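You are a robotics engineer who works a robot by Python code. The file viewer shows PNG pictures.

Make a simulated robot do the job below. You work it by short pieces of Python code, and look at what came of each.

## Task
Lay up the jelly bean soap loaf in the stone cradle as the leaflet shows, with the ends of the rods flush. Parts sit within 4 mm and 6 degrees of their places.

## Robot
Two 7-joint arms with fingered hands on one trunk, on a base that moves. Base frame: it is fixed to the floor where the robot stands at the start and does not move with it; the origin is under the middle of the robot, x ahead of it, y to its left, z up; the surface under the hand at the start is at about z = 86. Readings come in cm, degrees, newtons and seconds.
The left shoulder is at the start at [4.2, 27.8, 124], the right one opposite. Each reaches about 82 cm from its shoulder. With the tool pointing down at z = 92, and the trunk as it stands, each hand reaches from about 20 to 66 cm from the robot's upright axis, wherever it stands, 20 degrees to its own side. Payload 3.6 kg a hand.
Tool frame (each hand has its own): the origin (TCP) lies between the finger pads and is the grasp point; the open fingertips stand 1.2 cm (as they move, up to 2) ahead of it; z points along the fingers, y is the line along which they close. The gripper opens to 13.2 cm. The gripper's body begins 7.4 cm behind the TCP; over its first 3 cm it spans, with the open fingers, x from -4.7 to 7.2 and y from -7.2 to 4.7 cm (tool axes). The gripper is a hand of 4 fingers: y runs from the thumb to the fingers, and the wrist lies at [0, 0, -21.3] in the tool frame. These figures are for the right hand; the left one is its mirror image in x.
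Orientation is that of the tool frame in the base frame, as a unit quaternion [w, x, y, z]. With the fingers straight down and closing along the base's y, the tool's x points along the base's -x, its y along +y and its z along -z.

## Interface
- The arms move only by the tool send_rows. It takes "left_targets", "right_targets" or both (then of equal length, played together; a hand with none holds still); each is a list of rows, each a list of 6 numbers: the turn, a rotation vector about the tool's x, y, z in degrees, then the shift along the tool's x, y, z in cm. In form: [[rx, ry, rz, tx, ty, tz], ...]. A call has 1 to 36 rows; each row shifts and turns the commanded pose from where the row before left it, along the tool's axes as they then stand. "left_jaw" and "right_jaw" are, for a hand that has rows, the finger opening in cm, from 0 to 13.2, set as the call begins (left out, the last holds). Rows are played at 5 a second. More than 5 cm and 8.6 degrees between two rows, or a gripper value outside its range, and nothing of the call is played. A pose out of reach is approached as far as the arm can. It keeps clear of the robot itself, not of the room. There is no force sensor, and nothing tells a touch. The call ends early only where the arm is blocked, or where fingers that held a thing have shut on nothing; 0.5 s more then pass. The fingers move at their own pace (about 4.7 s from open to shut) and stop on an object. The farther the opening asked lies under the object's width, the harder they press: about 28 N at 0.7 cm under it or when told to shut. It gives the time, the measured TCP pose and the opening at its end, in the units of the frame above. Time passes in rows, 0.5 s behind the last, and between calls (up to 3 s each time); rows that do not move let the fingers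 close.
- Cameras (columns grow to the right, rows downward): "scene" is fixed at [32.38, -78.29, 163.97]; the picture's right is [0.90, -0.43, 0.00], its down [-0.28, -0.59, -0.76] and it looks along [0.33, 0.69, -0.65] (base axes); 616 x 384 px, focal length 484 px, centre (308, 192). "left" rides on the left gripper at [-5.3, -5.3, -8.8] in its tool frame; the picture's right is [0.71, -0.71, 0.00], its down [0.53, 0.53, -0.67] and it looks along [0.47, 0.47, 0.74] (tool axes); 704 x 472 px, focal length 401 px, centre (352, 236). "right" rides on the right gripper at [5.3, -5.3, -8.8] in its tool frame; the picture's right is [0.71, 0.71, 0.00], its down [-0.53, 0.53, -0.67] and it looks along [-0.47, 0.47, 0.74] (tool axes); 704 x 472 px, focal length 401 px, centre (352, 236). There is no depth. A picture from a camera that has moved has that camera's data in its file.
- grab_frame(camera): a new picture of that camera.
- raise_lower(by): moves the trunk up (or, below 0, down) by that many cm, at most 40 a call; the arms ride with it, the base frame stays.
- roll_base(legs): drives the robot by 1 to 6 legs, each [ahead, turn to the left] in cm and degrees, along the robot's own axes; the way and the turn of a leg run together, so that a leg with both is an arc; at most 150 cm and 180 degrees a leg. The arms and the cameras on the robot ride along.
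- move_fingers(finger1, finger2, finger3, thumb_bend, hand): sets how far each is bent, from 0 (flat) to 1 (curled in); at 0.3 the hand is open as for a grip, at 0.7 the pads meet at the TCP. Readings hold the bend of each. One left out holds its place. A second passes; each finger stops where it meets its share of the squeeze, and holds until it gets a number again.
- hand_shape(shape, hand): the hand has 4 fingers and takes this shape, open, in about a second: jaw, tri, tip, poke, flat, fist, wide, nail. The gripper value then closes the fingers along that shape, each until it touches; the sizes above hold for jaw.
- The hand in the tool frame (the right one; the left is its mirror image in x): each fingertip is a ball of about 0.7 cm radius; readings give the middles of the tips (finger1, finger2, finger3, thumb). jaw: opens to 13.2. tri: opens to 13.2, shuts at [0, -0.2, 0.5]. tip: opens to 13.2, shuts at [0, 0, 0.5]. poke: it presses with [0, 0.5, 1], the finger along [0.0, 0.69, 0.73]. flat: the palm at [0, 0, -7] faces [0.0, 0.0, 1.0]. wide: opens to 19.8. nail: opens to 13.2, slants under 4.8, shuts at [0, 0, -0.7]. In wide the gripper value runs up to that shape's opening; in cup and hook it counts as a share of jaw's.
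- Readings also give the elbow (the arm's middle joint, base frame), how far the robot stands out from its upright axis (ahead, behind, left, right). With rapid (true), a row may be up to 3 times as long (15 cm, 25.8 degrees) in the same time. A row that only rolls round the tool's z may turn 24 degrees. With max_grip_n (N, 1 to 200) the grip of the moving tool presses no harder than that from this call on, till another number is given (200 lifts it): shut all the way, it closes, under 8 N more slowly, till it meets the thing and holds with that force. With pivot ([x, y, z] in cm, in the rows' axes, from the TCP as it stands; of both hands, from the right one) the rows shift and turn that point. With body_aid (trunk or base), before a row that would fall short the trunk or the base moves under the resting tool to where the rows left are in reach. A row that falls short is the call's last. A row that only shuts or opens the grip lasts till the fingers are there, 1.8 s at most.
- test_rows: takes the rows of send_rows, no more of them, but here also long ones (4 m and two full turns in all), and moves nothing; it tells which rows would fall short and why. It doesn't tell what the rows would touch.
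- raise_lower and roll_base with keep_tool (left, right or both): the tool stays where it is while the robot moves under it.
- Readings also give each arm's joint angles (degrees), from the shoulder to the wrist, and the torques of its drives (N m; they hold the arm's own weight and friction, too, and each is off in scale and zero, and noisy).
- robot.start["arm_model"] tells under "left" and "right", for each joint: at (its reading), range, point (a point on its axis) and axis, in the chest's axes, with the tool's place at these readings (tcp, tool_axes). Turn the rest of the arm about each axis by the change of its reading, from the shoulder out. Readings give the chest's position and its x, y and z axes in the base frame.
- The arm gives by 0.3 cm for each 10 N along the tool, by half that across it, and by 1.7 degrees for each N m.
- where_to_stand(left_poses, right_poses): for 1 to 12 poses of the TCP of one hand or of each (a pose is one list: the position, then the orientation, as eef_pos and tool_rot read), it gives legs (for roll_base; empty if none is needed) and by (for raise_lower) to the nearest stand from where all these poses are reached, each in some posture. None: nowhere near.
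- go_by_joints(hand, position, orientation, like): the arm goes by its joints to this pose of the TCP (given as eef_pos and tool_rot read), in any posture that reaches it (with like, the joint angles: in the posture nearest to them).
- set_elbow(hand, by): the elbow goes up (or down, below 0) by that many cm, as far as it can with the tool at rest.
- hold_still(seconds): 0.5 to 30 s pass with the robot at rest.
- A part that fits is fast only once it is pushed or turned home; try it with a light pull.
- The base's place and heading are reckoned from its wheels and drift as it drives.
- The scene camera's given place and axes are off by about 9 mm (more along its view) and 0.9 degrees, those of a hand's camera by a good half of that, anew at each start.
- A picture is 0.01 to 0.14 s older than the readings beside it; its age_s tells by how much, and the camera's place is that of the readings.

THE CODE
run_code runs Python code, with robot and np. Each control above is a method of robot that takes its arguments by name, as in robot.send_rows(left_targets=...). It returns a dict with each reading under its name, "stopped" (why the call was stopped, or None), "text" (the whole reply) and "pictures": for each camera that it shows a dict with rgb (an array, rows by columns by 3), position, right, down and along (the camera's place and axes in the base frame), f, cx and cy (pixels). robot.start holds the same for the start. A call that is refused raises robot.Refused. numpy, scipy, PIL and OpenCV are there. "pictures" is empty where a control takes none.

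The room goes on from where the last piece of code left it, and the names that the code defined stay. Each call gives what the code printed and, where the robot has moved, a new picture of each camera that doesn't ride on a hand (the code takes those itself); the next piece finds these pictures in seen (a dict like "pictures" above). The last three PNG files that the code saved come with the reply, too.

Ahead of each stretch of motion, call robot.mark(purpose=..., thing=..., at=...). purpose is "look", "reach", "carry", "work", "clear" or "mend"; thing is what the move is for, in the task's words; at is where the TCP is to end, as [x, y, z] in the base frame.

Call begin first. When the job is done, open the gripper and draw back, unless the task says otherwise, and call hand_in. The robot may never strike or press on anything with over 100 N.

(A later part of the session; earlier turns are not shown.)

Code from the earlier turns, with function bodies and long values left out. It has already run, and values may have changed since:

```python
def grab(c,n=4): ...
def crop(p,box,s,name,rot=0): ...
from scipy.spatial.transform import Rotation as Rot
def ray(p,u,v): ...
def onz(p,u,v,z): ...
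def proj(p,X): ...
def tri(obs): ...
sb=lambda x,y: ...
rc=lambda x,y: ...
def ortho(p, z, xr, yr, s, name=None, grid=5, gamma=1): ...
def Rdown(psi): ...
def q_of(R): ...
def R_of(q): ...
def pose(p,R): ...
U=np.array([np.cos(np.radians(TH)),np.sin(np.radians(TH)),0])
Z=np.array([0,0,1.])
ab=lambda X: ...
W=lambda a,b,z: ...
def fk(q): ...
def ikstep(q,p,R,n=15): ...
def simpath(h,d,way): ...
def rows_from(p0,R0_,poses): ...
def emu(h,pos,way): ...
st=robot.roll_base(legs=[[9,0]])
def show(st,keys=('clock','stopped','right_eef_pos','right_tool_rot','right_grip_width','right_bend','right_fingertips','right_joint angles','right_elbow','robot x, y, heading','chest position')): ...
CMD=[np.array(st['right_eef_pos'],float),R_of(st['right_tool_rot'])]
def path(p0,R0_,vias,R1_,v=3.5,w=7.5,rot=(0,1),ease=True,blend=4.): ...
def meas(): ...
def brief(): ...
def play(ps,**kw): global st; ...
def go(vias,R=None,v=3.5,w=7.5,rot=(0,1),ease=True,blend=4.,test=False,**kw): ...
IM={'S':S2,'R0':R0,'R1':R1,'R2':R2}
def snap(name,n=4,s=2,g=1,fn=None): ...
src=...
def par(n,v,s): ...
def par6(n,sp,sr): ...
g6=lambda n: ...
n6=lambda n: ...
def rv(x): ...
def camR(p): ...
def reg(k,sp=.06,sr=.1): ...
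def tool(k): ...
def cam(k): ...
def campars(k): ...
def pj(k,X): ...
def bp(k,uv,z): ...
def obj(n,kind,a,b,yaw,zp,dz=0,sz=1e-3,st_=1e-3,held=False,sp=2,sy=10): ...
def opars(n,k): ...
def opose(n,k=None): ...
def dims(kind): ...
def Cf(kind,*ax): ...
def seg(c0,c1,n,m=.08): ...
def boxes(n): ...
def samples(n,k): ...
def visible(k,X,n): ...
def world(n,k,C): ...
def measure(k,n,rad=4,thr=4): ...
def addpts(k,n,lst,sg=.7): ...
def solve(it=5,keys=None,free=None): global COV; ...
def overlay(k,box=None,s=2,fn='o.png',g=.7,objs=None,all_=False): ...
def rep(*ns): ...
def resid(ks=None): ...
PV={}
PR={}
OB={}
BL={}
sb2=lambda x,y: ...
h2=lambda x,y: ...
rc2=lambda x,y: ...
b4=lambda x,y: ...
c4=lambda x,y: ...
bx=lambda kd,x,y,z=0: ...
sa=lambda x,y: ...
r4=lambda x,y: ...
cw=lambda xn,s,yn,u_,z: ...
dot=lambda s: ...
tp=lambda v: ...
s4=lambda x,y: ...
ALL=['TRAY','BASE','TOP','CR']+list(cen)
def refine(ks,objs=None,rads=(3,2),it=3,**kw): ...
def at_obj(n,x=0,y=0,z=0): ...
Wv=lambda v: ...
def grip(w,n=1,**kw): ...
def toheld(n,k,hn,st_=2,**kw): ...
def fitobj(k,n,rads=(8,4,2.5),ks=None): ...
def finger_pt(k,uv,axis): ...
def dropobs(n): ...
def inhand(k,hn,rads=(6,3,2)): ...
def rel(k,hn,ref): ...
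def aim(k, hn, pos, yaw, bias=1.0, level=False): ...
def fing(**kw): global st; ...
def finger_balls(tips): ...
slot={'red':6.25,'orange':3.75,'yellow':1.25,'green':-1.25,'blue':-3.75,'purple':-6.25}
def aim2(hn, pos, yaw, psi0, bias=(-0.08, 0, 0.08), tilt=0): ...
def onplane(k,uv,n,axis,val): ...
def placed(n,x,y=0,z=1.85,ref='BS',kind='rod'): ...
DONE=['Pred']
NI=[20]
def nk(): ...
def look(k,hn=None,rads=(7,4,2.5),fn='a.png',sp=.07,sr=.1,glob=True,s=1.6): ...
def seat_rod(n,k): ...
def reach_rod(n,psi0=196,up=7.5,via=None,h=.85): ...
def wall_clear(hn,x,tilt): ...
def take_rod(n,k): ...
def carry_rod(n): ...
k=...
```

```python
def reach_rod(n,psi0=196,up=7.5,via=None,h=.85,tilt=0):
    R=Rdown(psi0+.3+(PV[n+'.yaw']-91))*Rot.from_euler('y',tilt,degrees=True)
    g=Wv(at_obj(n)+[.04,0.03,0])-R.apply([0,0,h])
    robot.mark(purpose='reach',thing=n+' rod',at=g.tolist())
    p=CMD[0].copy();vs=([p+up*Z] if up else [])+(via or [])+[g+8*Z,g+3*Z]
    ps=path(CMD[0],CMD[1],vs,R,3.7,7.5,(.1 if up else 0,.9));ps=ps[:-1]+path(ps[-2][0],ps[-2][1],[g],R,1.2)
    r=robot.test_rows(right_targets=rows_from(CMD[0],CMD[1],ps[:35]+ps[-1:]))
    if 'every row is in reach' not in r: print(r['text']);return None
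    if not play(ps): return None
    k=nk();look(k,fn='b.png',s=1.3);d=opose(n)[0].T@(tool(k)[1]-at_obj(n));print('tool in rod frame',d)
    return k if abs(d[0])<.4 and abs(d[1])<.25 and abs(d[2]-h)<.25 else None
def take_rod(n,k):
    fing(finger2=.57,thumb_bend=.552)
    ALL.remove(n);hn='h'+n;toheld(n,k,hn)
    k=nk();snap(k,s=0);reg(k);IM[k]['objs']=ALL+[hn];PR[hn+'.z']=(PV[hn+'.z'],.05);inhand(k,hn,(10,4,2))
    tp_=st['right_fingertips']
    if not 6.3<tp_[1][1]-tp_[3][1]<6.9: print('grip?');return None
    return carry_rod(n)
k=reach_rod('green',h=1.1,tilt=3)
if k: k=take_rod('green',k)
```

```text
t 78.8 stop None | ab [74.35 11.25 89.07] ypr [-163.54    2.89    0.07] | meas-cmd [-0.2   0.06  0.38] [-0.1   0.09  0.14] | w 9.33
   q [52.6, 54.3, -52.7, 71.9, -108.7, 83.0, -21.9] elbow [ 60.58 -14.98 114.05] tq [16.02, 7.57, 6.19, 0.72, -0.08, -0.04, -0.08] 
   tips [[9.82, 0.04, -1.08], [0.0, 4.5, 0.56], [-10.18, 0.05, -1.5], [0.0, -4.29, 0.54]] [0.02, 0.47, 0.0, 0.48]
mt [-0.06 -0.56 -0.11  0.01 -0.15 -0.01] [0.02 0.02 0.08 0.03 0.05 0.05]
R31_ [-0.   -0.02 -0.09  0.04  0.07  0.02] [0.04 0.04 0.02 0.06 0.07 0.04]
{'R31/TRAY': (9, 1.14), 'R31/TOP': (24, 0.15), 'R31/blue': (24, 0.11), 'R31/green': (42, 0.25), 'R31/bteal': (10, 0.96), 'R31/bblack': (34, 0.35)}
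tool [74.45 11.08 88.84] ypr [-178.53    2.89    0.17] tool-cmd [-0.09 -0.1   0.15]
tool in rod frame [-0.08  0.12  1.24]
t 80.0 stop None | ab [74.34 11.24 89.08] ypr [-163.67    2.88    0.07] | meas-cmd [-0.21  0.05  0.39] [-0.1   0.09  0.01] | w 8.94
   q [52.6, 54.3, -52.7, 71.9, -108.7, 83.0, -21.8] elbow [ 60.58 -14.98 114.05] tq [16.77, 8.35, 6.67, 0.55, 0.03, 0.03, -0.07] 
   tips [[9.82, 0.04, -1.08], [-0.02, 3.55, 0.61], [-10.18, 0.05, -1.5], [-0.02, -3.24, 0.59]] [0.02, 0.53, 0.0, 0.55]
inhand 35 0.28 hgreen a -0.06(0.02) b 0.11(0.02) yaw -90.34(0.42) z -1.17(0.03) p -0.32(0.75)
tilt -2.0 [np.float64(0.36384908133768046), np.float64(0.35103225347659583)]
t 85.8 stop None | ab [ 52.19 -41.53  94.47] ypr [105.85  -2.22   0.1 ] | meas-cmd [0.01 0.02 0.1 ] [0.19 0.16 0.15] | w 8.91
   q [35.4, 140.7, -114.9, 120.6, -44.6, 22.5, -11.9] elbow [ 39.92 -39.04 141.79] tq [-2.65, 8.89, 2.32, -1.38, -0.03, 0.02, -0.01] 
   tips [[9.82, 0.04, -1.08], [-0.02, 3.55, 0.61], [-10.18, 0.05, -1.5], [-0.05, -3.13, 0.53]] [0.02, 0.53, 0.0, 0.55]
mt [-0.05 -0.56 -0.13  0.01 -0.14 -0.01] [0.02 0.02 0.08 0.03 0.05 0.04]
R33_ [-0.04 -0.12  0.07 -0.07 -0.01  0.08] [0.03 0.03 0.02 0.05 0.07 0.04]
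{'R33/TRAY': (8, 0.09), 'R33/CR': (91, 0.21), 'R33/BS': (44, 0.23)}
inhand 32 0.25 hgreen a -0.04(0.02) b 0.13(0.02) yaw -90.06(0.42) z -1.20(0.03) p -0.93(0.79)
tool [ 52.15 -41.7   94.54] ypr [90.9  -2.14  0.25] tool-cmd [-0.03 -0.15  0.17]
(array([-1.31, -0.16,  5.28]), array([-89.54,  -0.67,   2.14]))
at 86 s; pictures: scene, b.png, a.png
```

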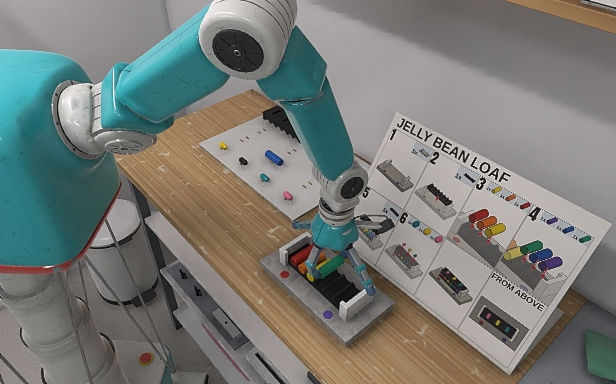

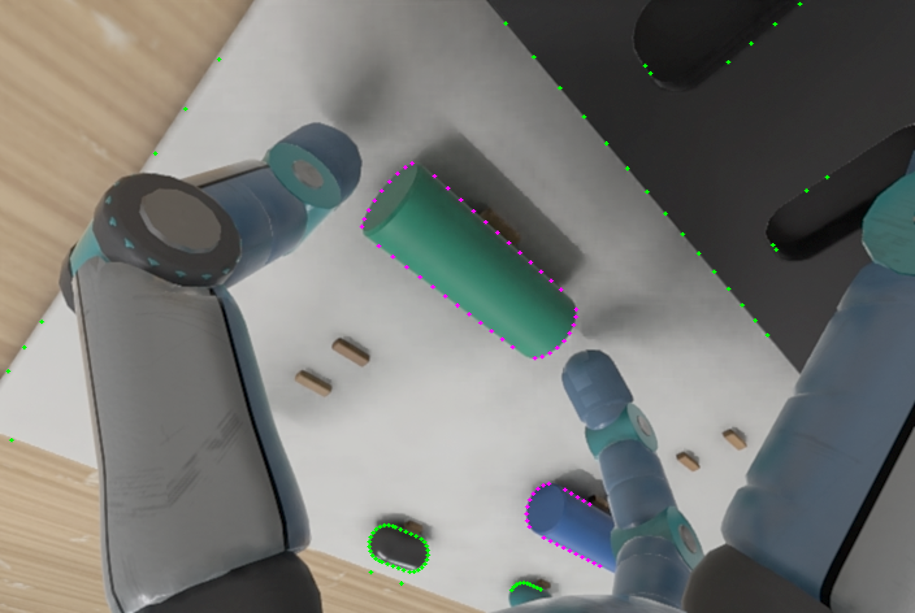

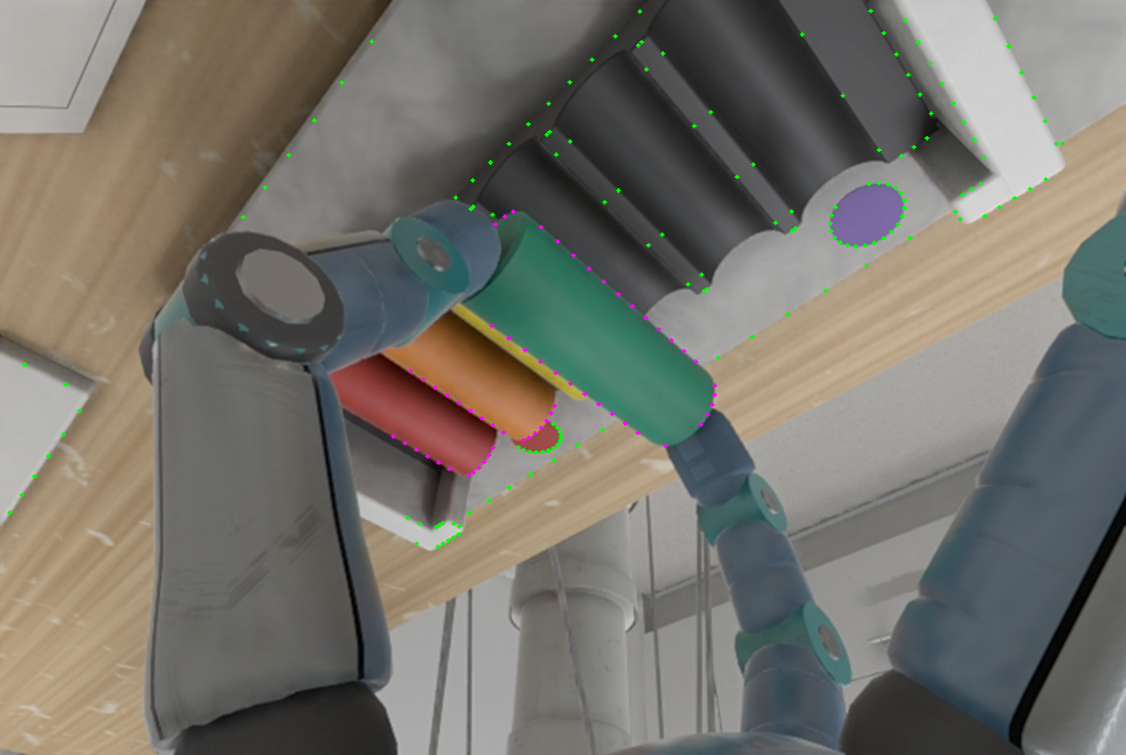

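```python
ok=seat_rod('green',k)
import shutil;shutil.copy('a.png','c.png')
if ok:
    k=reach_rod('blue',h=.95)
    if k: k=take_rod('blue',k)
```

```text
t 87.2 stop None | ab [ 51.99 -41.48  91.21] ypr [105.53  -1.88  -0.01] | meas-cmd [-0.04  0.02  0.2 ] [-0.11 -0.04  0.28] | w 8.9
   q [35.5, 134.2, -118.5, 119.3, -44.3, 15.8, -11.0] elbow [ 42.53 -39.38 139.91] tq [-1.31, 8.97, 1.2, -1.77, 0.06, 0.09, -0.12] 
   tips [[9.82, 0.04, -1.08], [-0.02, 3.55, 0.61], [-10.18, 0.05, -1.5], [-0.05, -3.13, 0.53]] [0.02, 0.53, 0.0, 0.55]
mt [-0.05 -0.56 -0.13  0.01 -0.14 -0.01] [0.02 0.02 0.08 0.03 0.05 0.04]
R34_ [ 0.03 -0.08  0.02 -0.07 -0.07  0.07] [0.01 0.   0.01 0.05 0.07 0.04]
{'R34/TRAY': (3, 0.25), 'R34/CR': (58, 0.26), 'R34/BS': (44, 0.37)}
inhand 32 0.51 hgreen a -0.04(0.02) b 0.17(0.02) yaw -89.56(0.46) z -1.12(0.04) p 0.67(0.89)
tool [ 52.05 -41.6   91.22] ypr [90.4  -1.8  -0.13] tool-cmd [ 0.02 -0.1   0.21]
[-1.21 -0.04  2.03] [-89.51   0.53   1.8 ]
t 88.1 stop None | ab [ 51.98 -41.46  91.16] ypr [105.53  -1.97   0.06] | meas-cmd [-0.05  0.04  0.15] [-0.04  0.05  0.28] | w 9.35
   q [35.5, 134.1, -118.6, 119.3, -44.3, 15.7, -11.0] elbow [ 42.8  -39.19 139.78] tq [-1.96, 9.9, 1.46, -1.65, 0.04, 0.1, -0.07] 
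   tips [[9.82, 0.04, -1.08], [0.06, 4.29, 0.69], [-10.18, 0.05, -1.5], [-0.01, -4.36, 0.51]] [0.02, 0.48, 0.0, 0.48]
mt [-0.05 -0.56 -0.13  0.01 -0.14 -0.01] [0.02 0.02 0.08 0.03 0.05 0.04]
R35_ [ 0.02 -0.1  -0.01 -0.08 -0.1   0.07] [0.01 0.   0.01 0.05 0.07 0.04]
{'R35/TRAY': (3, 0.43), 'R35/CR': (56, 0.26), 'R35/BS': (54, 0.37)}
tool [ 52.03 -41.59  91.13] ypr [90.43 -1.82 -0.15] tool-cmd [-0.   -0.09  0.13]
PLACED (array([-1.23, -0.07,  2.05]), array([90.29,  0.  ,  0.  ]))
t 93.1 stop None | ab [68.77 -1.99 88.62] ypr [-163.32   -0.34   -0.05] | meas-cmd [-0.1  -0.03  0.06] [-0.05  0.34  0.12] | w 9.35
   q [36.1, 77.8, -50.8, 100.7, -100.3, 75.1, -16.6] elbow [ 59.04 -28.35 118.39] tq [11.71, 9.52, 6.94, -0.08, 0.02, 0.14, -0.07] 
   tips [[9.82, 0.04, -1.08], [-0.01, 4.37, 0.49], [-10.18, 0.05, -1.5], [-0.01, -4.36, 0.51]] [0.02, 0.47, 0.0, 0.48]
mt [-0.05 -0.55 -0.13  0.   -0.16 -0.  ] [0.02 0.02 0.08 0.03 0.04 0.04]
R36_ [ 0.01 -0.07 -0.03 -0.09  0.08  0.01] [0.03 0.03 0.02 0.07 0.08 0.07]
{'R36/TRAY': (10, 0.87), 'R36/blue': (42, 0.2), 'R36/bpink': (29, 0.38), 'R36/bteal': (34, 0.28)}
tool [68.77 -2.11 88.62] ypr [-178.34   -0.33    0.21] tool-cmd [-0.1  -0.15  0.06]
tool in rod frame [-0.13  0.05  1.  ]
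t 94.4 stop None | ab [68.99 -1.95 88.76] ypr [-163.32   -0.34   -0.05] | meas-cmd [0.11 0.01 0.2 ] [-0.05  0.34  0.12] | w 8.96
   q [36.2, 77.7, -50.8, 100.5, -100.3, 75.1, -16.6] elbow [ 59.   -27.73 117.87] tq [11.07, 9.92, 7.23, 0.79, 0.05, 0.04, -0.08] 
   tips [[9.82, 0.04, -1.08], [0.02, 3.5, 0.62], [-10.18, 0.05, -1.5], [-0.04, -3.21, 0.52]] [0.02, 0.53, 0.0, 0.55]
inhand 34 0.11 hblue a 0.02(0.02) b 0.10(0.02) yaw -90.93(0.42) z -0.97(0.03) p -0.41(0.74)
tilt 0.0 [np.float64(2.0566570381958207), np.float64(1.4317445452924973)]
t 99.2 stop None | ab [ 52.25 -44.2   94.14] ypr [106.67   0.37  -0.27] | meas-cmd [ 0.07 -0.12 -0.04] [-0.28 -0.37  0.39] | w 8.91
   q [35.0, 139.4, -117.0, 117.5, -43.0, 21.4, -16.0] elbow [ 40.53 -38.84 141.7 ] tq [-2.48, 9.29, 1.79, -1.83, 0.09, -0.04, -0.05] 
   tips [[9.82, 0.04, -1.08], [0.02, 3.5, 0.62], [-10.18, 0.05, -1.5], [-0.01, -3.09, 0.51]] [0.02, 0.52, 0.0, 0.54]
mt [-0.05 -0.55 -0.13  0.01 -0.16 -0.01] [0.02 0.02 0.08 0.03 0.04 0.04]
R38_ [-0.02 -0.01  0.05 -0.1  -0.03  0.03] [0.03 0.03 0.02 0.05 0.07 0.04]
{'R38/TRAY': (3, 0.1), 'R38/CR': (106, 0.25), 'R38/BS': (27, 0.27)}
inhand 31 0.23 hblue a 0.05(0.02) b 0.18(0.02) yaw -90.57(0.42) z -0.99(0.03) p -1.47(0.72)
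tool [ 52.21 -44.26  94.26] ypr [91.71  0.24 -0.14] tool-cmd [ 0.04 -0.18  0.08]
(array([-3.83, -0.17,  5.22]), array([-89.19,  -1.61,  -0.24]))
at 99 s; pictures: scene, c.png, b.png, a.png
```

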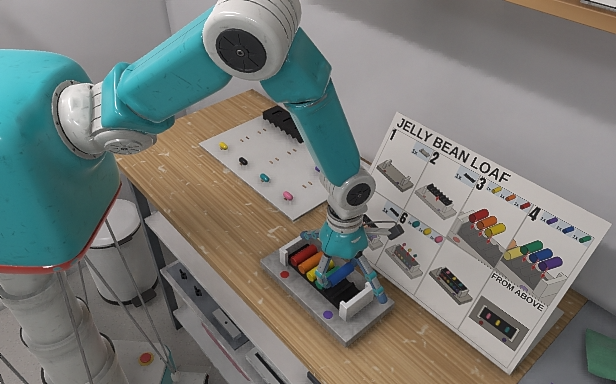

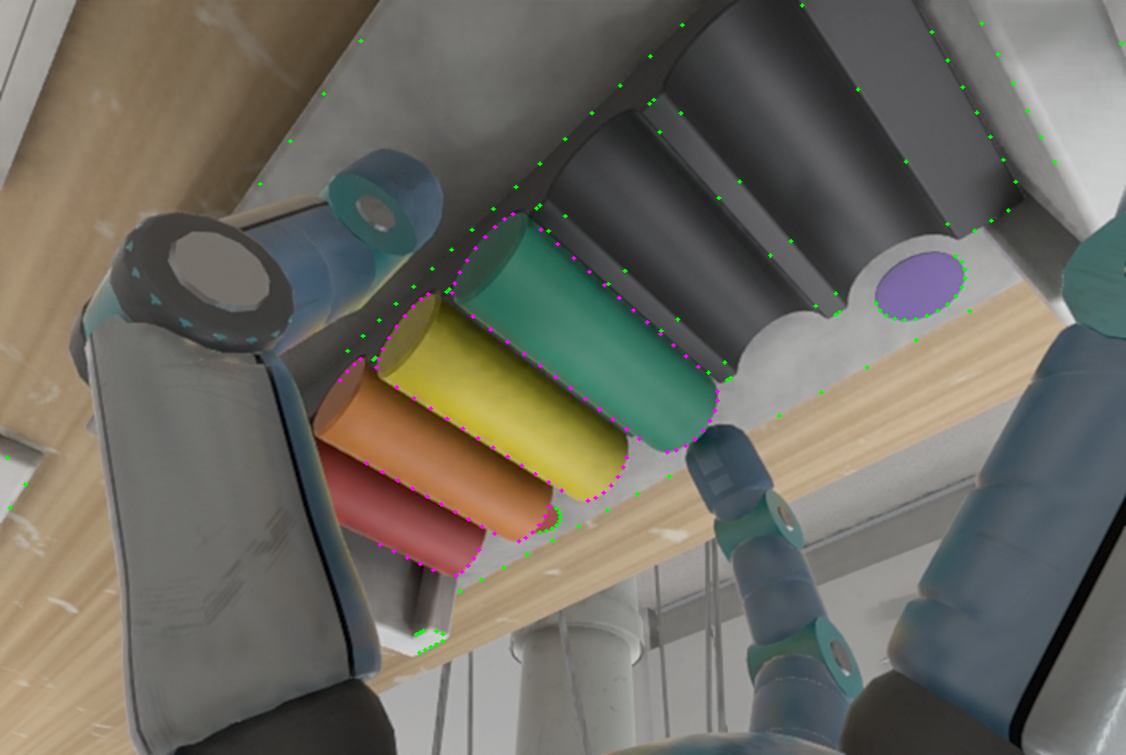

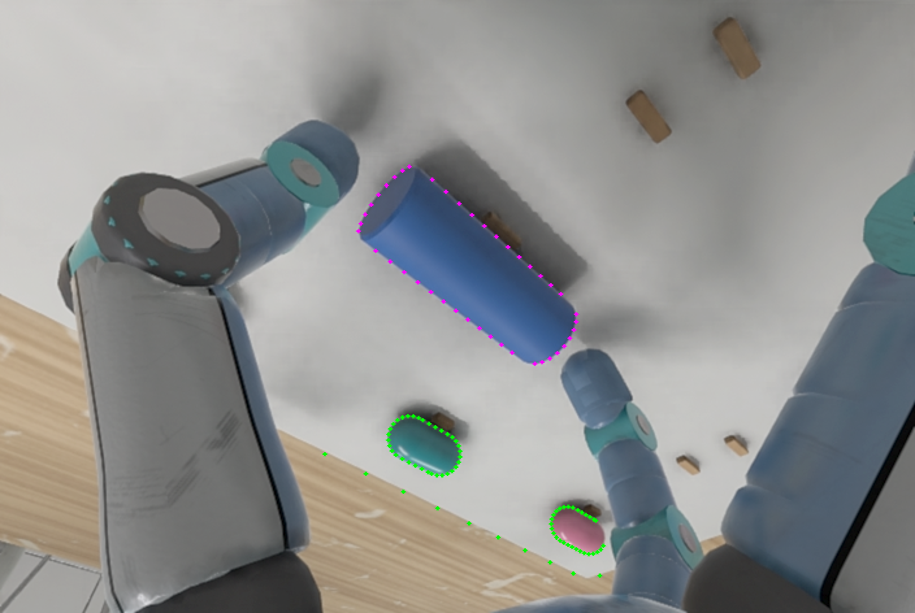

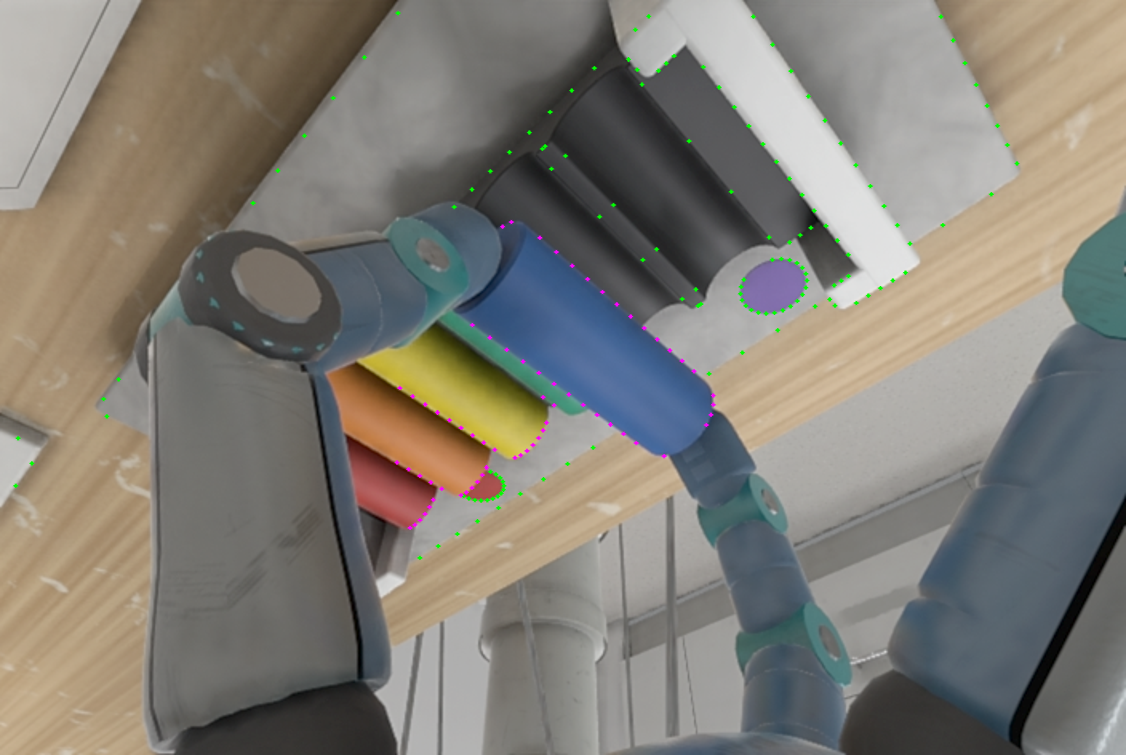

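```python
ok=seat_rod('blue',k);shutil.copy('a.png','c.png')
if ok:
    k=reach_rod('purple',h=.9,via=[W(58,-21,98)])
    if k: k=take_rod('purple',k)
```

```text
t 100.5 stop None | ab [ 52.06 -44.18  91.03] ypr [105.53   0.05   0.25] | meas-cmd [ 0.04 -0.18  0.15] [-0.11  0.23  0.06] | w 8.91
   q [36.9, 133.4, -121.7, 115.5, -41.3, 16.7, -16.0] elbow [ 42.78 -39.4  139.13] tq [-1.56, 9.91, 1.39, -1.17, 0.05, 0.04, -0.09] 
   tips [[9.82, 0.04, -1.08], [0.02, 3.5, 0.62], [-10.18, 0.05, -1.5], [-0.01, -3.09, 0.51]] [0.02, 0.52, 0.0, 0.54]
mt [-0.05 -0.55 -0.13  0.01 -0.16 -0.01] [0.02 0.02 0.08 0.03 0.04 0.04]
R39_ [-0.03  0.05  0.   -0.04 -0.11  0.04] [0.01 0.   0.01 0.04 0.06 0.03]
{'R39/CR': (87, 0.26), 'R39/BS': (21, 0.21)}
inhand 31 0.31 hblue a 0.05(0.02) b 0.18(0.02) yaw -90.03(0.46) z -0.92(0.03) p -0.20(0.80)
tool [ 52.03 -44.17  91.01] ypr [90.65 -0.08  0.29] tool-cmd [ 0.01 -0.17  0.13]
[-3.74  0.02  2.03] [-89.72   0.1    0.08]
t 101.5 stop None | ab [ 52.04 -44.14  91.03] ypr [105.53  -0.11   0.23] | meas-cmd [ 0.01 -0.14  0.15] [0.05 0.25 0.06] | w 9.33
   q [36.9, 133.4, -121.7, 115.6, -41.3, 16.6, -16.0] elbow [ 42.69 -39.34 139.29] tq [-2.19, 9.4, 1.43, -1.97, 0.09, 0.03, -0.09] 
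   tips [[9.82, 0.04, -1.08], [0.05, 4.3, 0.66], [-10.18, 0.05, -1.5], [0.0, -4.25, 0.52]] [0.02, 0.48, 0.0, 0.48]
mt [-0.05 -0.55 -0.13  0.01 -0.16 -0.01] [0.02 0.02 0.08 0.03 0.04 0.04]
R40_ [-0.03  0.04 -0.05 -0.06 -0.12  0.07] [0.01 0.   0.01 0.04 0.06 0.04]
{'R40/CR': (80, 0.25), 'R40/BS': (30, 0.33)}
tool [ 52.02 -44.15  90.95] ypr [90.7  -0.08  0.24] tool-cmd [-0.01 -0.14  0.07]
PLACED (array([-3.77, -0.03,  2.04]), array([90.32,  0.  ,  0.  ]))
t 106.3 stop None | ab [ 75.13 -14.81  88.57] ypr [-163.2     0.1     0.13] | meas-cmd [ 0.01 -0.02  0.06] [-0.1  -0.13  0.21] | w 9.33
   q [25.4, 90.4, -49.1, 90.0, -88.1, 64.5, -40.2] elbow [ 56.71 -33.17 122.31] tq [9.31, 12.56, 6.9, -0.52, 0.09, 0.09, -0.15] 
   tips [[9.82, 0.04, -1.08], [0.03, 4.39, 0.52], [-10.18, 0.05, -1.5], [0.0, -4.25, 0.52]] [0.02, 0.47, 0.0, 0.48]
mt [-0.04 -0.56 -0.13 -0.   -0.15 -0.02] [0.02 0.02 0.08 0.03 0.04 0.04]
R41_ [-0.01  0.02  0.02 -0.08  0.16  0.12] [0.03 0.03 0.02 0.09 0.08 0.09]
{'R41/TRAY': (11, 0.67), 'R41/purple': (42, 0.2)}
tool [ 75.14 -14.88  88.54] ypr [-178.14   -0.11    0.37] tool-cmd [ 0.03 -0.08  0.03]
tool in rod frame [-0.04 -0.06  0.94]
t 107.6 stop None | ab [ 75.12 -14.81  88.6 ] ypr [-163.2     0.11    0.02] | meas-cmd [-0.   -0.01  0.09] [ 0.02 -0.11  0.21] | w 8.95
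   q [25.4, 90.5, -49.1, 90.0, -88.1, 64.6, -40.2] elbow [ 56.71 -33.17 122.31] tq [8.49, 12.33, 6.79, -0.34, 0.09, 0.05, -0.02] 
   tips [[9.82, 0.04, -1.08], [0.0, 3.46, 0.58], [-10.18, 0.05, -1.5], [-0.02, -3.21, 0.6]] [0.02, 0.53, 0.0, 0.55]
inhand 32 0.07 hpurple a 0.08(0.02) b 0.11(0.02) yaw -91.08(0.41) z -0.93(0.03) p -0.65(0.71)
tilt 0.0 [np.float64(3.681390571602746), np.float64(3.952448835082684)]
t 112.3 stop None | ab [ 52.24 -46.72  94.25] ypr [106.67   0.18  -0.14] | meas-cmd [ 0.03 -0.09  0.12] [-0.14 -0.18  0.24] | w 8.89
   q [41.4, 140.1, -122.9, 112.3, -41.4, 25.2, -21.2] elbow [ 39.28 -40.29 140.79] tq [-4.07, 8.6, 2.55, -1.81, 0.0, -0.05, 0.0] 
   tips [[9.82, 0.04, -1.08], [0.0, 3.46, 0.58], [-10.18, 0.05, -1.5], [0.0, -3.07, 0.39]] [0.02, 0.53, 0.0, 0.54]
mt [-0.04 -0.56 -0.13 -0.01 -0.16 -0.03] [0.02 0.02 0.08 0.03 0.04 0.04]
R43_ [-0.01  0.02 -0.02  0.13 -0.03  0.1 ] [0.03 0.02 0.02 0.05 0.07 0.05]
{'R43/CR': (114, 0.36), 'R43/BS': (7, 0.81)}
inhand 29 0.31 hpurple a 0.09(0.02) b 0.14(0.02) yaw -91.12(0.41) z -0.91(0.03) p -2.65(0.73)
tool [ 52.21 -46.75  94.17] ypr [91.81  0.04 -0.03] tool-cmd [ 0.   -0.12  0.04]
(array([-6.28, -0.19,  5.21]), array([-89.66,  -2.68,  -0.04]))
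at 112 s; pictures: scene, c.png, b.png, a.png
```

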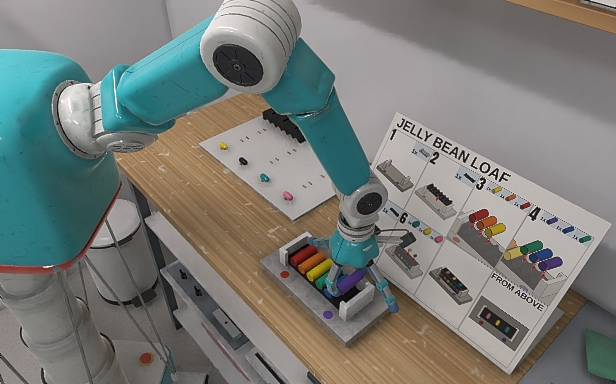

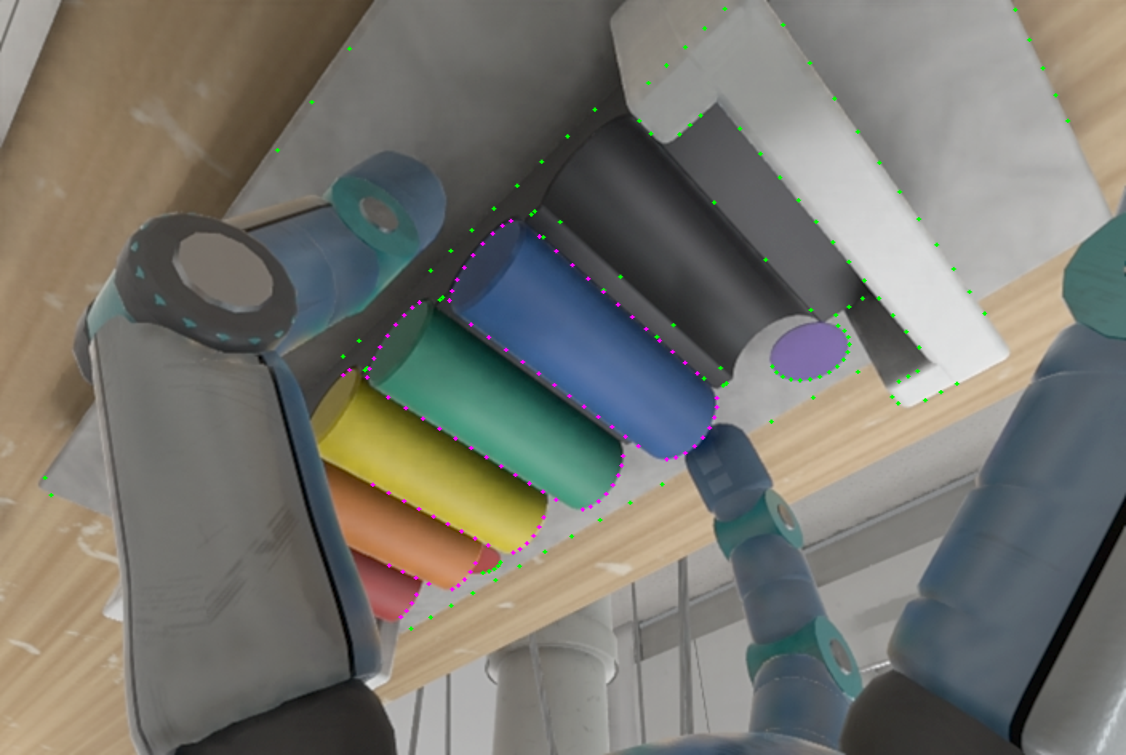

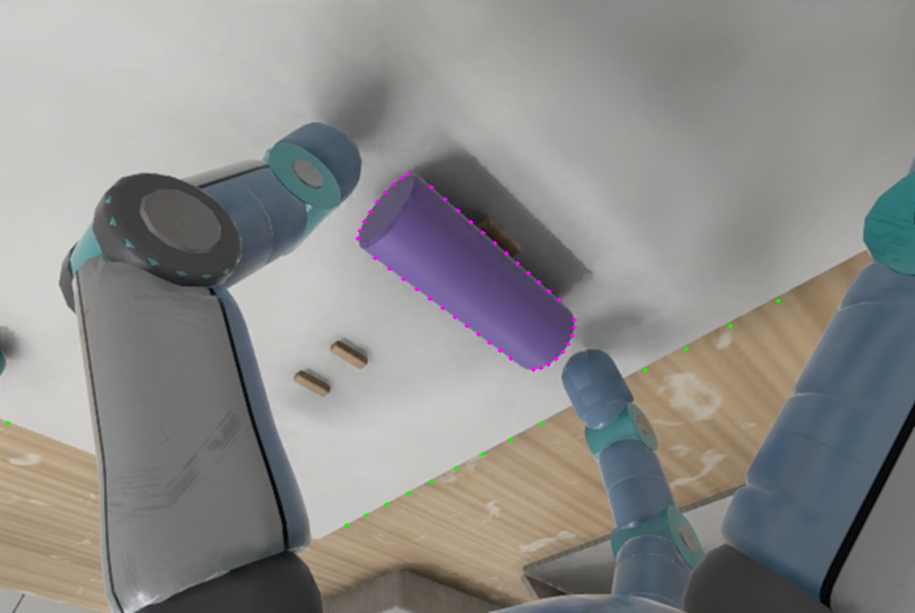

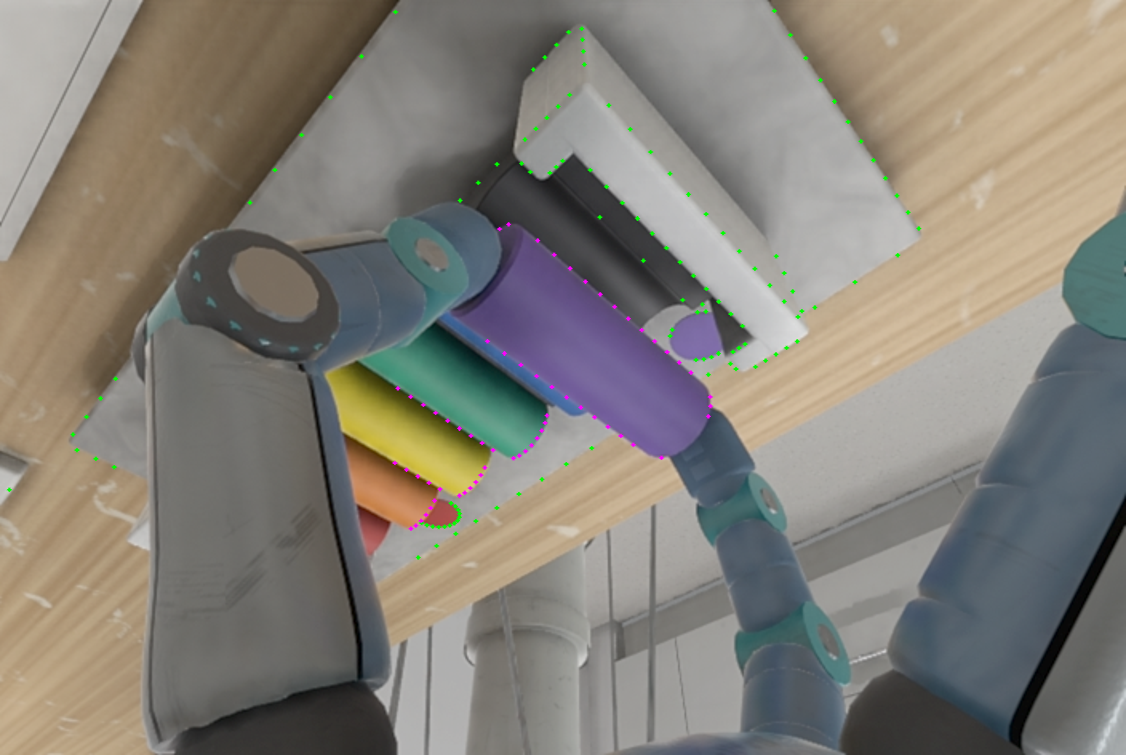

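```python
ok=seat_rod('purple',k)
rep('TOP','top','ztray','zcr','base','bean')
zt=PV['ztray']-.6
print('back edge',bp('R4',[h2(169,0),h2(187,42),h2(410,575),h2(422,620)],zt),bp('R5',[h2(0,62),h2(105,258)],zt),bp('R13',[h2(0,377),h2(420,592),h2(500,632)],zt))
print('S',bp('S',[sb2(445,0),sb2(900,278),sb2(1265,520)],zt))
# corner of the room, seen in three pictures: gives the wall's plane
def rayk(k,uv):
    R,t=cam(k);p=IM[k];d=R@np.array([(uv[0]-p['cx'])/p['f'],(uv[1]-p['cy'])/p['f'],1]);return t,d
A=[];b=[]
for kk,uv in [('R1',h2(465,420)),('R3',h2(543,640)),('R4',h2(613,858))]:
    t,d=rayk(kk,uv);n=np.array([d[1],-d[0]]);n/=np.linalg.norm(n);A.append(n);b.append(n@t[:2])
print('room corner',np.linalg.lstsq(np.array(A),np.array(b),rcond=None)[:2])
Sx=grab('scene');crop(Sx,(300,130,430,330),6,'c.png');IM['Sx']=Sx;reg('Sx')
t=tool('R%d'%NI[0])[1];print((pj('Sx',t+[0,0,21.3])-[300,130])*6,(pj('Sx',t+[0,0,9])-[300,130])*6,[6*484/((t+[0,0,h]-cam('Sx')[1])@cam('Sx')[0][:,2]) for h in(21.3,9)])
```

```text
t 113.6 stop None | ab [ 52.04 -46.68  90.95] ypr [106.26   0.16   0.02] | meas-cmd [-0.   -0.08  0.11] [-0.16 -0.02  0.16] | w 8.89
   q [44.6, 134.5, -129.1, 110.5, -39.6, 20.0, -22.0] elbow [ 42.03 -40.88 138.6 ] tq [-3.43, 8.58, 1.86, -1.92, 0.07, -0.07, -0.03] 
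   tips [[9.82, 0.04, -1.08], [0.0, 3.46, 0.58], [-10.18, 0.05, -1.5], [0.0, -3.07, 0.39]] [0.02, 0.53, 0.0, 0.54]
mt [-0.04 -0.56 -0.13 -0.01 -0.16 -0.03] [0.02 0.02 0.08 0.03 0.04 0.04]
R44_ [-0.07  0.   -0.04  0.08  0.02  0.03] [0.01 0.   0.01 0.03 0.06 0.03]
{'R44/CR': (113, 0.45), 'R44/BS': (3, 0.08)}
inhand 28 0.63 hpurple a 0.08(0.02) b 0.14(0.06) yaw -90.55(0.82) z -0.84(0.04) p -0.45(1.37)
tool [ 52.01 -46.73  90.93] ypr [91.34  0.05  0.12] tool-cmd [-0.04 -0.13  0.09]
[-6.27  0.01  2.04] [-89.56  -0.33  -0.05]
t 114.7 stop None | ab [ 52.07 -46.67  90.93] ypr [106.26   0.     0.  ] | meas-cmd [ 0.02 -0.06  0.09] [ 0.   -0.    0.16] | w 9.32
   q [44.6, 134.5, -129.1, 110.6, -39.6, 19.9, -22.0] elbow [ 42.03 -40.88 138.6 ] tq [-2.8, 9.14, 1.89, -1.93, 0.01, 0.08, -0.07] 
   tips [[9.82, 0.04, -1.08], [-0.02, 4.26, 0.62], [-10.18, 0.05, -1.5], [-0.06, -4.35, 0.52]] [0.02, 0.48, 0.0, 0.48]
mt [-0.04 -0.56 -0.13 -0.01 -0.16 -0.03] [0.02 0.02 0.08 0.03 0.04 0.04]
R45_ [-0.07  0.01 -0.06  0.02  0.03  0.03] [0.01 0.   0.01 0.04 0.06 0.04]
{'R45/CR': (93, 0.42), 'R45/BS': (12, 0.35)}
tool [ 52.03 -46.71  90.89] ypr [91.35  0.11  0.09] tool-cmd [-0.01 -0.11  0.05]
PLACED (array([-6.27, -0.04,  2.02]), array([90.2,  0. ,  0. ]))
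TOP a 81.57(0.03) b 7.99(0.03) yaw 91.14(0.06)
tL 16.72 tW 5.57 tH 2.41 ppitch 5.00 pL 3.17 pW 1.69
ztray 86.61(0.09)
zcr 88.05(0.09)
sL 16.77 sW 5.56 bH 1.83 pitch 2.50 gw 2.08
beanL 1.40 beanR 0.72
back edge [[ 88.06 -11.36  86.01]
 [ 88.02 -10.51  86.01]
 [ 87.41   8.18  86.01]
 [ 87.6   10.99  86.01]] [[ 87.95 -11.93  86.01]
 [ 87.86  -8.41  86.01]] [[ 88.02 -16.56  86.01]
 [ 87.69  -2.6   86.01]
 [ 87.55   0.96  86.01]]
S [[ 87.03  32.78  86.01]
 [ 87.82   2.17  86.01]
 [ 87.5  -18.7   86.01]]
room corner (array([87.15, 86.69]), array([0.]))
[337.72 456.06] [309.91 770.5 ] [np.float64(38.47854385763721), np.float64(34.75702898589707)]
at 115 s; pictures: scene, b.png, a.png, c.png
```

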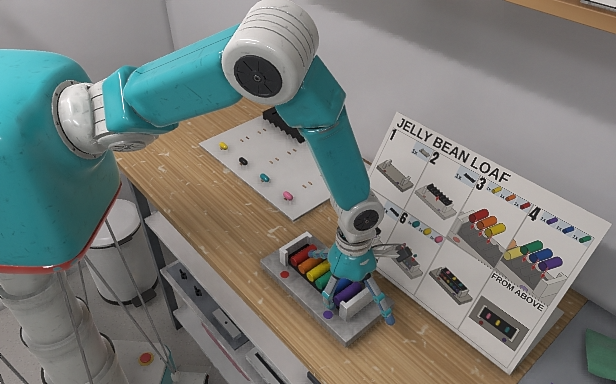

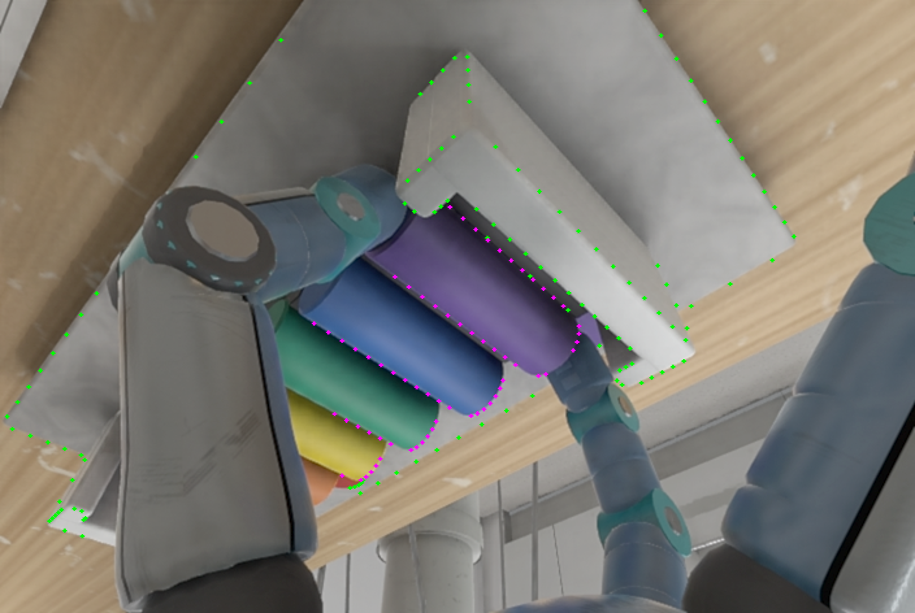

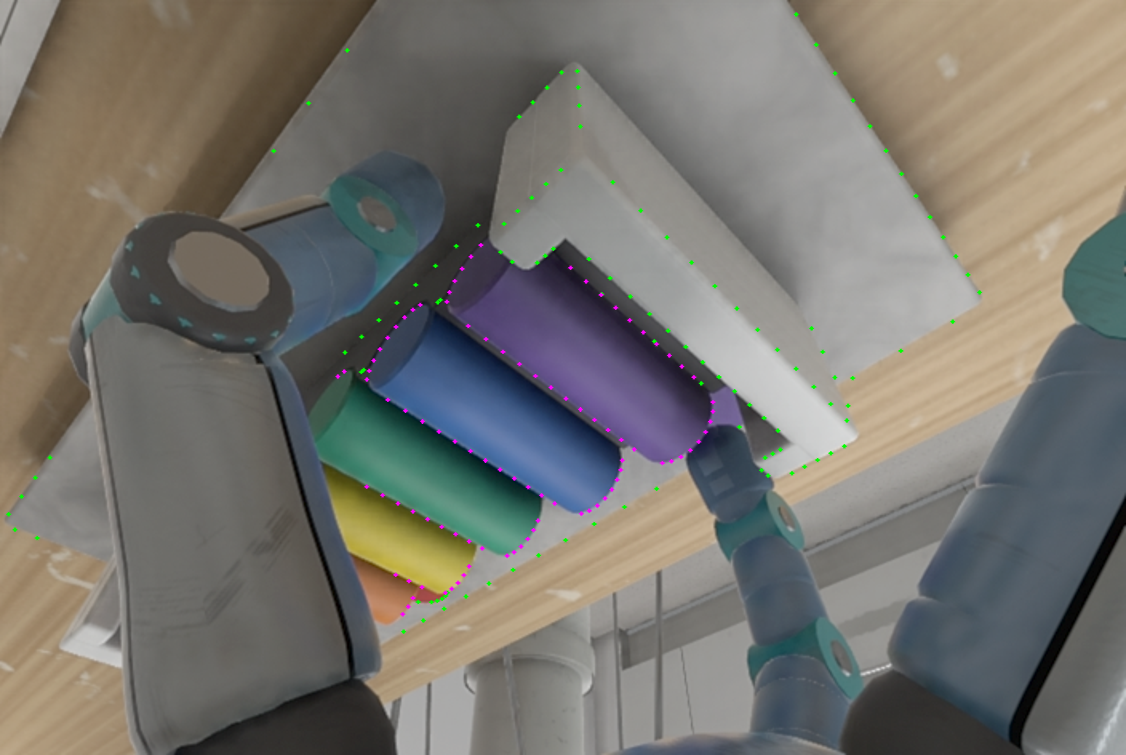

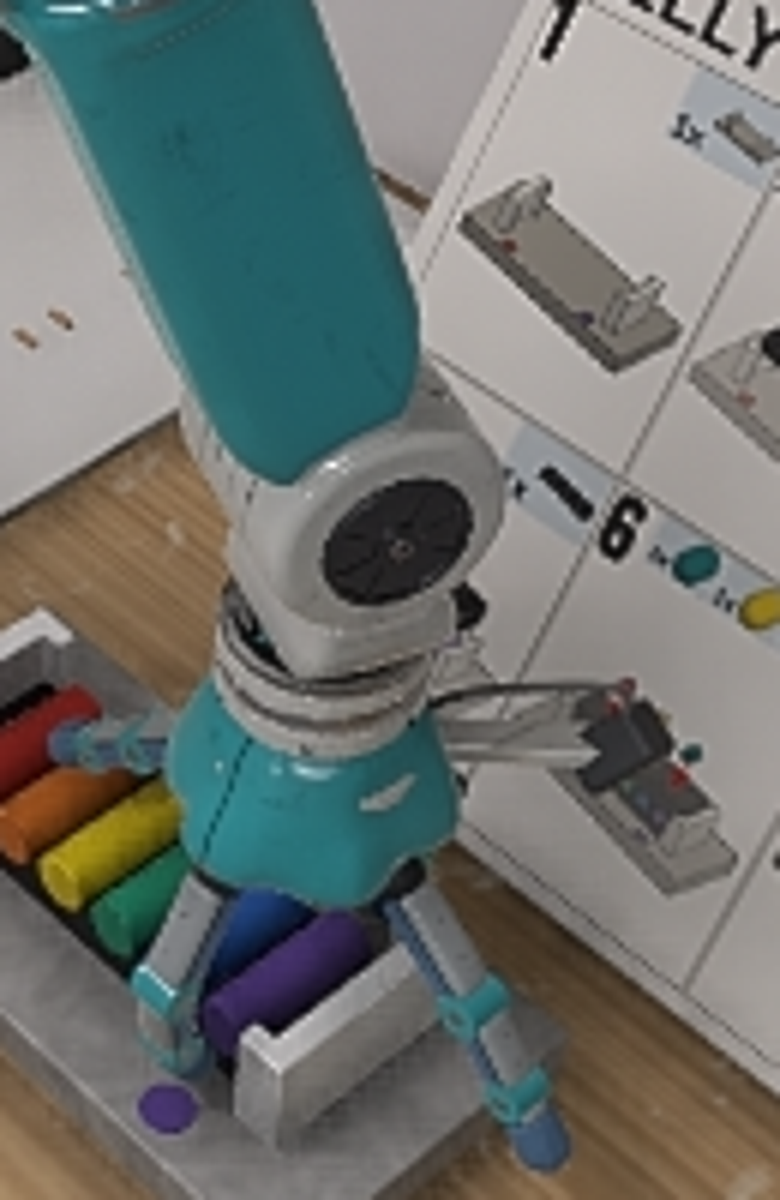

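```python
g=Wv(at_obj('TOP',0,0,2.0));psi=PV['TOP.yaw']-90+60
p=CMD[0].copy();pre=[(p+z*Z,CMD[1]) for z in(.8,2.2)]
ps=pre+path(pre[-1][0],CMD[1],[p+8*Z,W(58,-21,98),g+8*Z-4*U,g+3.6*Z-.8*U],Rdown(psi),3.7,7.5,(.08,.7))
r=robot.test_rows(right_targets=rows_from(CMD[0],CMD[1],ps[:34]+[(g+2.4*Z,Rdown(psi)),(g,Rdown(psi))]));print(len(ps),r['text'])
if 'every row is in reach' in r:
    robot.mark(purpose='reach',thing='top slab',at=g.tolist())
    play(ps,right_jaw=10.0)
    k=nk();look(k);print(opose('TOP')[0].T@(tool(k)[1]-at_obj('TOP')));rep('TOP')
```

```text
26 right hand would fall short: row 20, 21, 22, 23, 24, 25, 26, 27, 28 (row 20: joint 1, 2 at its end (1 is at the shoulder); short by 1.2 cm and 0.0 degrees; another posture of the arm reaches the last pose; with body_aid the robot looks for a place from which the rows are in reach)
right fingertips at the last pose, as now bent (base frame): [[71.9, 20.2, 89.9], [72.8, 30.9, 88.2], [81.5, 37.8, 90.3], [80.4, 26.8, 88.3]]
at 115 s; pictures: scene
```

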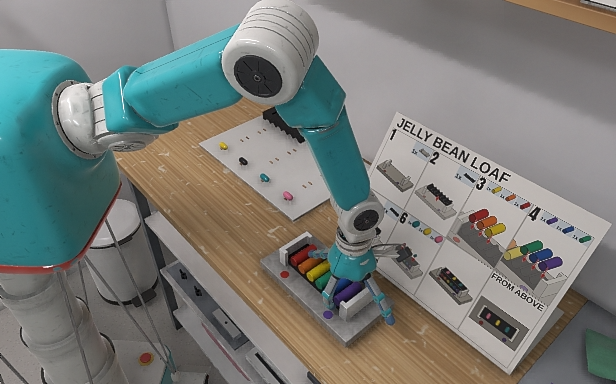

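```python
for via in [(58,-21),(56,-21),(58,-15),(60,-10),(60,-5),(62,0)]:
    ps=pre+path(pre[-1][0],CMD[1],[p+8*Z,W(*via,98),g+8*Z-4*U,g+3.6*Z-.8*U],Rdown(psi),3.7,7.5,(.08,.7),blend=10)
    r=robot.test_rows(right_targets=rows_from(CMD[0],CMD[1],ps[:34]+[(g+2.4*Z,Rdown(psi)),(g,Rdown(psi))]));print(via,len(ps),r['text'].split('\n')[0][:200])
```

```text
(58, -21) 26 right hand would fall short: row 20, 21, 22, 23, 24, 25, 26, 27, 28 (row 20: joint 1, 2 at its end (1 is at the shoulder); short by 1.0 cm and 0.0 degrees; another posture of the arm reaches the last 
(56, -21) 26 right hand would fall short: row 20, 21, 22, 23, 24, 25, 26, 27, 28 (row 20: joint 1, 2 at its end (1 is at the shoulder); short by 1.0 cm and 0.0 degrees; another posture of the arm reaches the last 
(58, -15) 26 right hand would fall short: row 20, 21, 22, 23, 24, 25, 26, 27, 28 (row 20: joint 1, 2 at its end (1 is at the shoulder); short by 0.9 cm and 0.0 degrees; another posture of the arm reaches the last 
(60, -10) 26 right hand would fall short: row 20, 21, 22, 23, 24, 25, 26, 27, 28 (row 20: joint 1, 2 at its end (1 is at the shoulder); short by 0.9 cm and 0.0 degrees; another posture of the arm reaches the last 
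(60, -5) 27 right hand would fall short: row 21, 22, 23, 24, 25, 26, 27, 28, 29 (row 21: joint 1, 2 at its end (1 is at the shoulder); short by 1.9 cm and 0.0 degrees; another posture of the arm reaches the last 
(62, 0) 27 right hand would fall short: row 21, 22, 23, 24, 25, 26, 27, 28, 29 (row 21: joint 1, 2 at its end (1 is at the shoulder); short by 2.5 cm and 0.0 degrees; another posture of the arm reaches the last
at 115 s; pictures: scene
```

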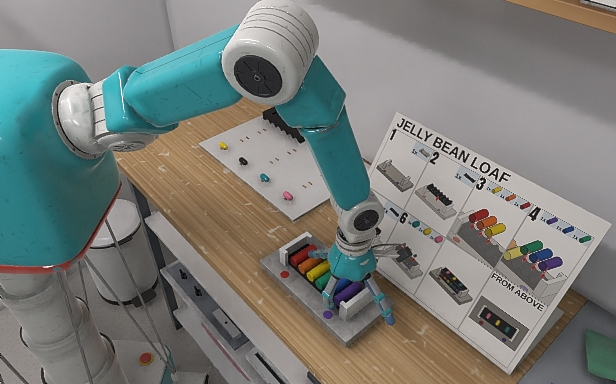

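```python
for ps_,rot,vias in [(psi+180,(.08,.8),[(58,-21)]),(psi,(.55,.9),[(58,-21)]),(psi,(.05,.25),[(58,-21)]),(psi,(.08,.7),[(58,-22),(71,-13)]),(psi,(.5,.9),[(58,-22),(71,-13)]),(psi+180,(.08,.8),[(58,-22),(71,-13)])]:
    ps=pre+path(pre[-1][0],CMD[1],[p+8*Z]+[W(*v,98) for v in vias]+[g+8*Z-4*U,g+3.6*Z-.8*U],Rdown(ps_),3.7,7.5,rot,blend=8)
    r=robot.test_rows(right_targets=rows_from(CMD[0],CMD[1],ps[:34]+[(g+2.4*Z,Rdown(ps_)),(g,Rdown(ps_))]));print(ps_,rot,vias,len(ps),r['text'].split('\n')[0][:170])
```

```text
241.13697904055994 (0.08, 0.8) [(58, -21)] 34 every row is in reach
61.13697904055995 (0.55, 0.9) [(58, -21)] 26 right hand would fall short: row 20, 21, 22, 23, 24, 25, 26, 27, 28 (row 20: joint 1, 2 at its end (1 is at the shoulder); short by 1.1 cm and 2.0 degrees; another postur
61.13697904055995 (0.05, 0.25) [(58, -21)] 40 right hand would fall short: row 31, 32, 33, 34, 35, 36 (row 31: joint 1, 2 at its end (1 is at the shoulder); short by 2.2 cm and 0.0 degrees; another posture of the arm
61.13697904055995 (0.08, 0.7) [(58, -22), (71, -13)] 26 right hand would fall short: row 20, 21, 22, 23, 24, 25, 26, 27, 28 (row 20: joint 1, 2 at its end (1 is at the shoulder); short by 1.4 cm and 0.0 degrees; another postur
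61.13697904055995 (0.5, 0.9) [(58, -22), (71, -13)] 26 every row is in reach
241.13697904055994 (0.08, 0.8) [(58, -22), (71, -13)] 34 every row is in reach
at 115 s; pictures: scene
```

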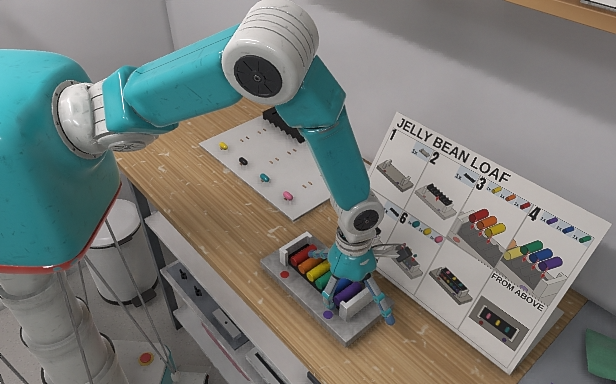

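```python
psi=PV['TOP.yaw']-90+240
ps=pre+path(pre[-1][0],CMD[1],[p+8*Z,W(58,-21,98),g+8*Z-4*U,g+3.6*Z-.8*U],Rdown(psi),3.7,8,(.06,.8),blend=8)
tg=Wv(at_obj('CR',0,0,4.2));Rr=Rdown(psi)
r=robot.test_rows(right_targets=rows_from(CMD[0],CMD[1],ps[1::2]+[(x,Rr) for x in [g+2.4*Z,g,g+3*Z,g+9*Z-5*U,W(58,-21,99),tg+7*Z,tg]]));print(len(ps),r['text'])
if 'every row is in reach' in r:
    robot.mark(purpose='reach',thing='top slab',at=g.tolist())
    play(ps,right_jaw=10.0)
    k=nk();look(k);print(opose('TOP')[0].T@(tool(k)[1]-at_obj('TOP')));rep('TOP')
```

```text
31 right hand would fall short: row 21 (row 21: joint 2 at its end (1 is at the shoulder); short by 7.1 cm and 0.0 degrees; another posture of the arm reaches the last pose; with body_aid the robot looks for a place from which the rows are in reach)
right fingertips at the last pose, as now bent (base frame): [[65.3, -17.1, 93.5], [64.4, -27.7, 91.8], [55.7, -34.6, 93.9], [56.8, -23.6, 91.9]]
at 115 s; pictures: scene
```

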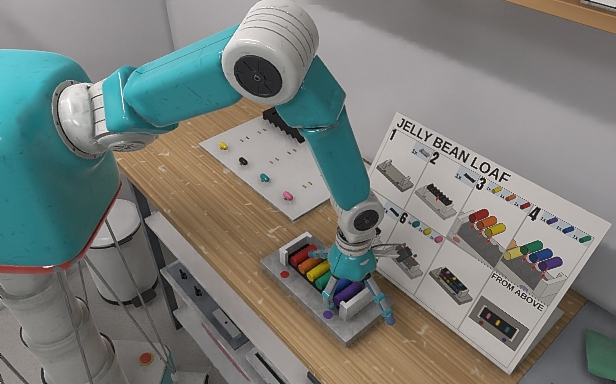

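```python
for z,via,y1,y2 in [(96,(58,-21),0,0),(96,(60,-23),0,0),(96,(60,-30),0,0),(96,(58,-21),-120,-180),(98,(58,-21),-120,-180)]:
    r=robot.test_rows(right_targets=rows_from(CMD[0],CMD[1],ps[1::2]+[(x,Rr) for x in [g+2.4*Z,g,g+3*Z,g+7*Z-5*U]]+[(W(*via,z),Rdown(psi+y1)),(tg+(z-tg[2])*Z,Rdown(psi+y2)),(tg,Rdown(psi+y2))]));print(z,via,y2,r['text'].split('\n')[0][:170])
```

```text
96 (58, -21) 0 every row is in reach
96 (60, -23) 0 every row is in reach
96 (60, -30) 0 every row is in reach
96 (58, -21) -180 every row is in reach
98 (58, -21) -180 every row is in reach
at 115 s; pictures: scene
```

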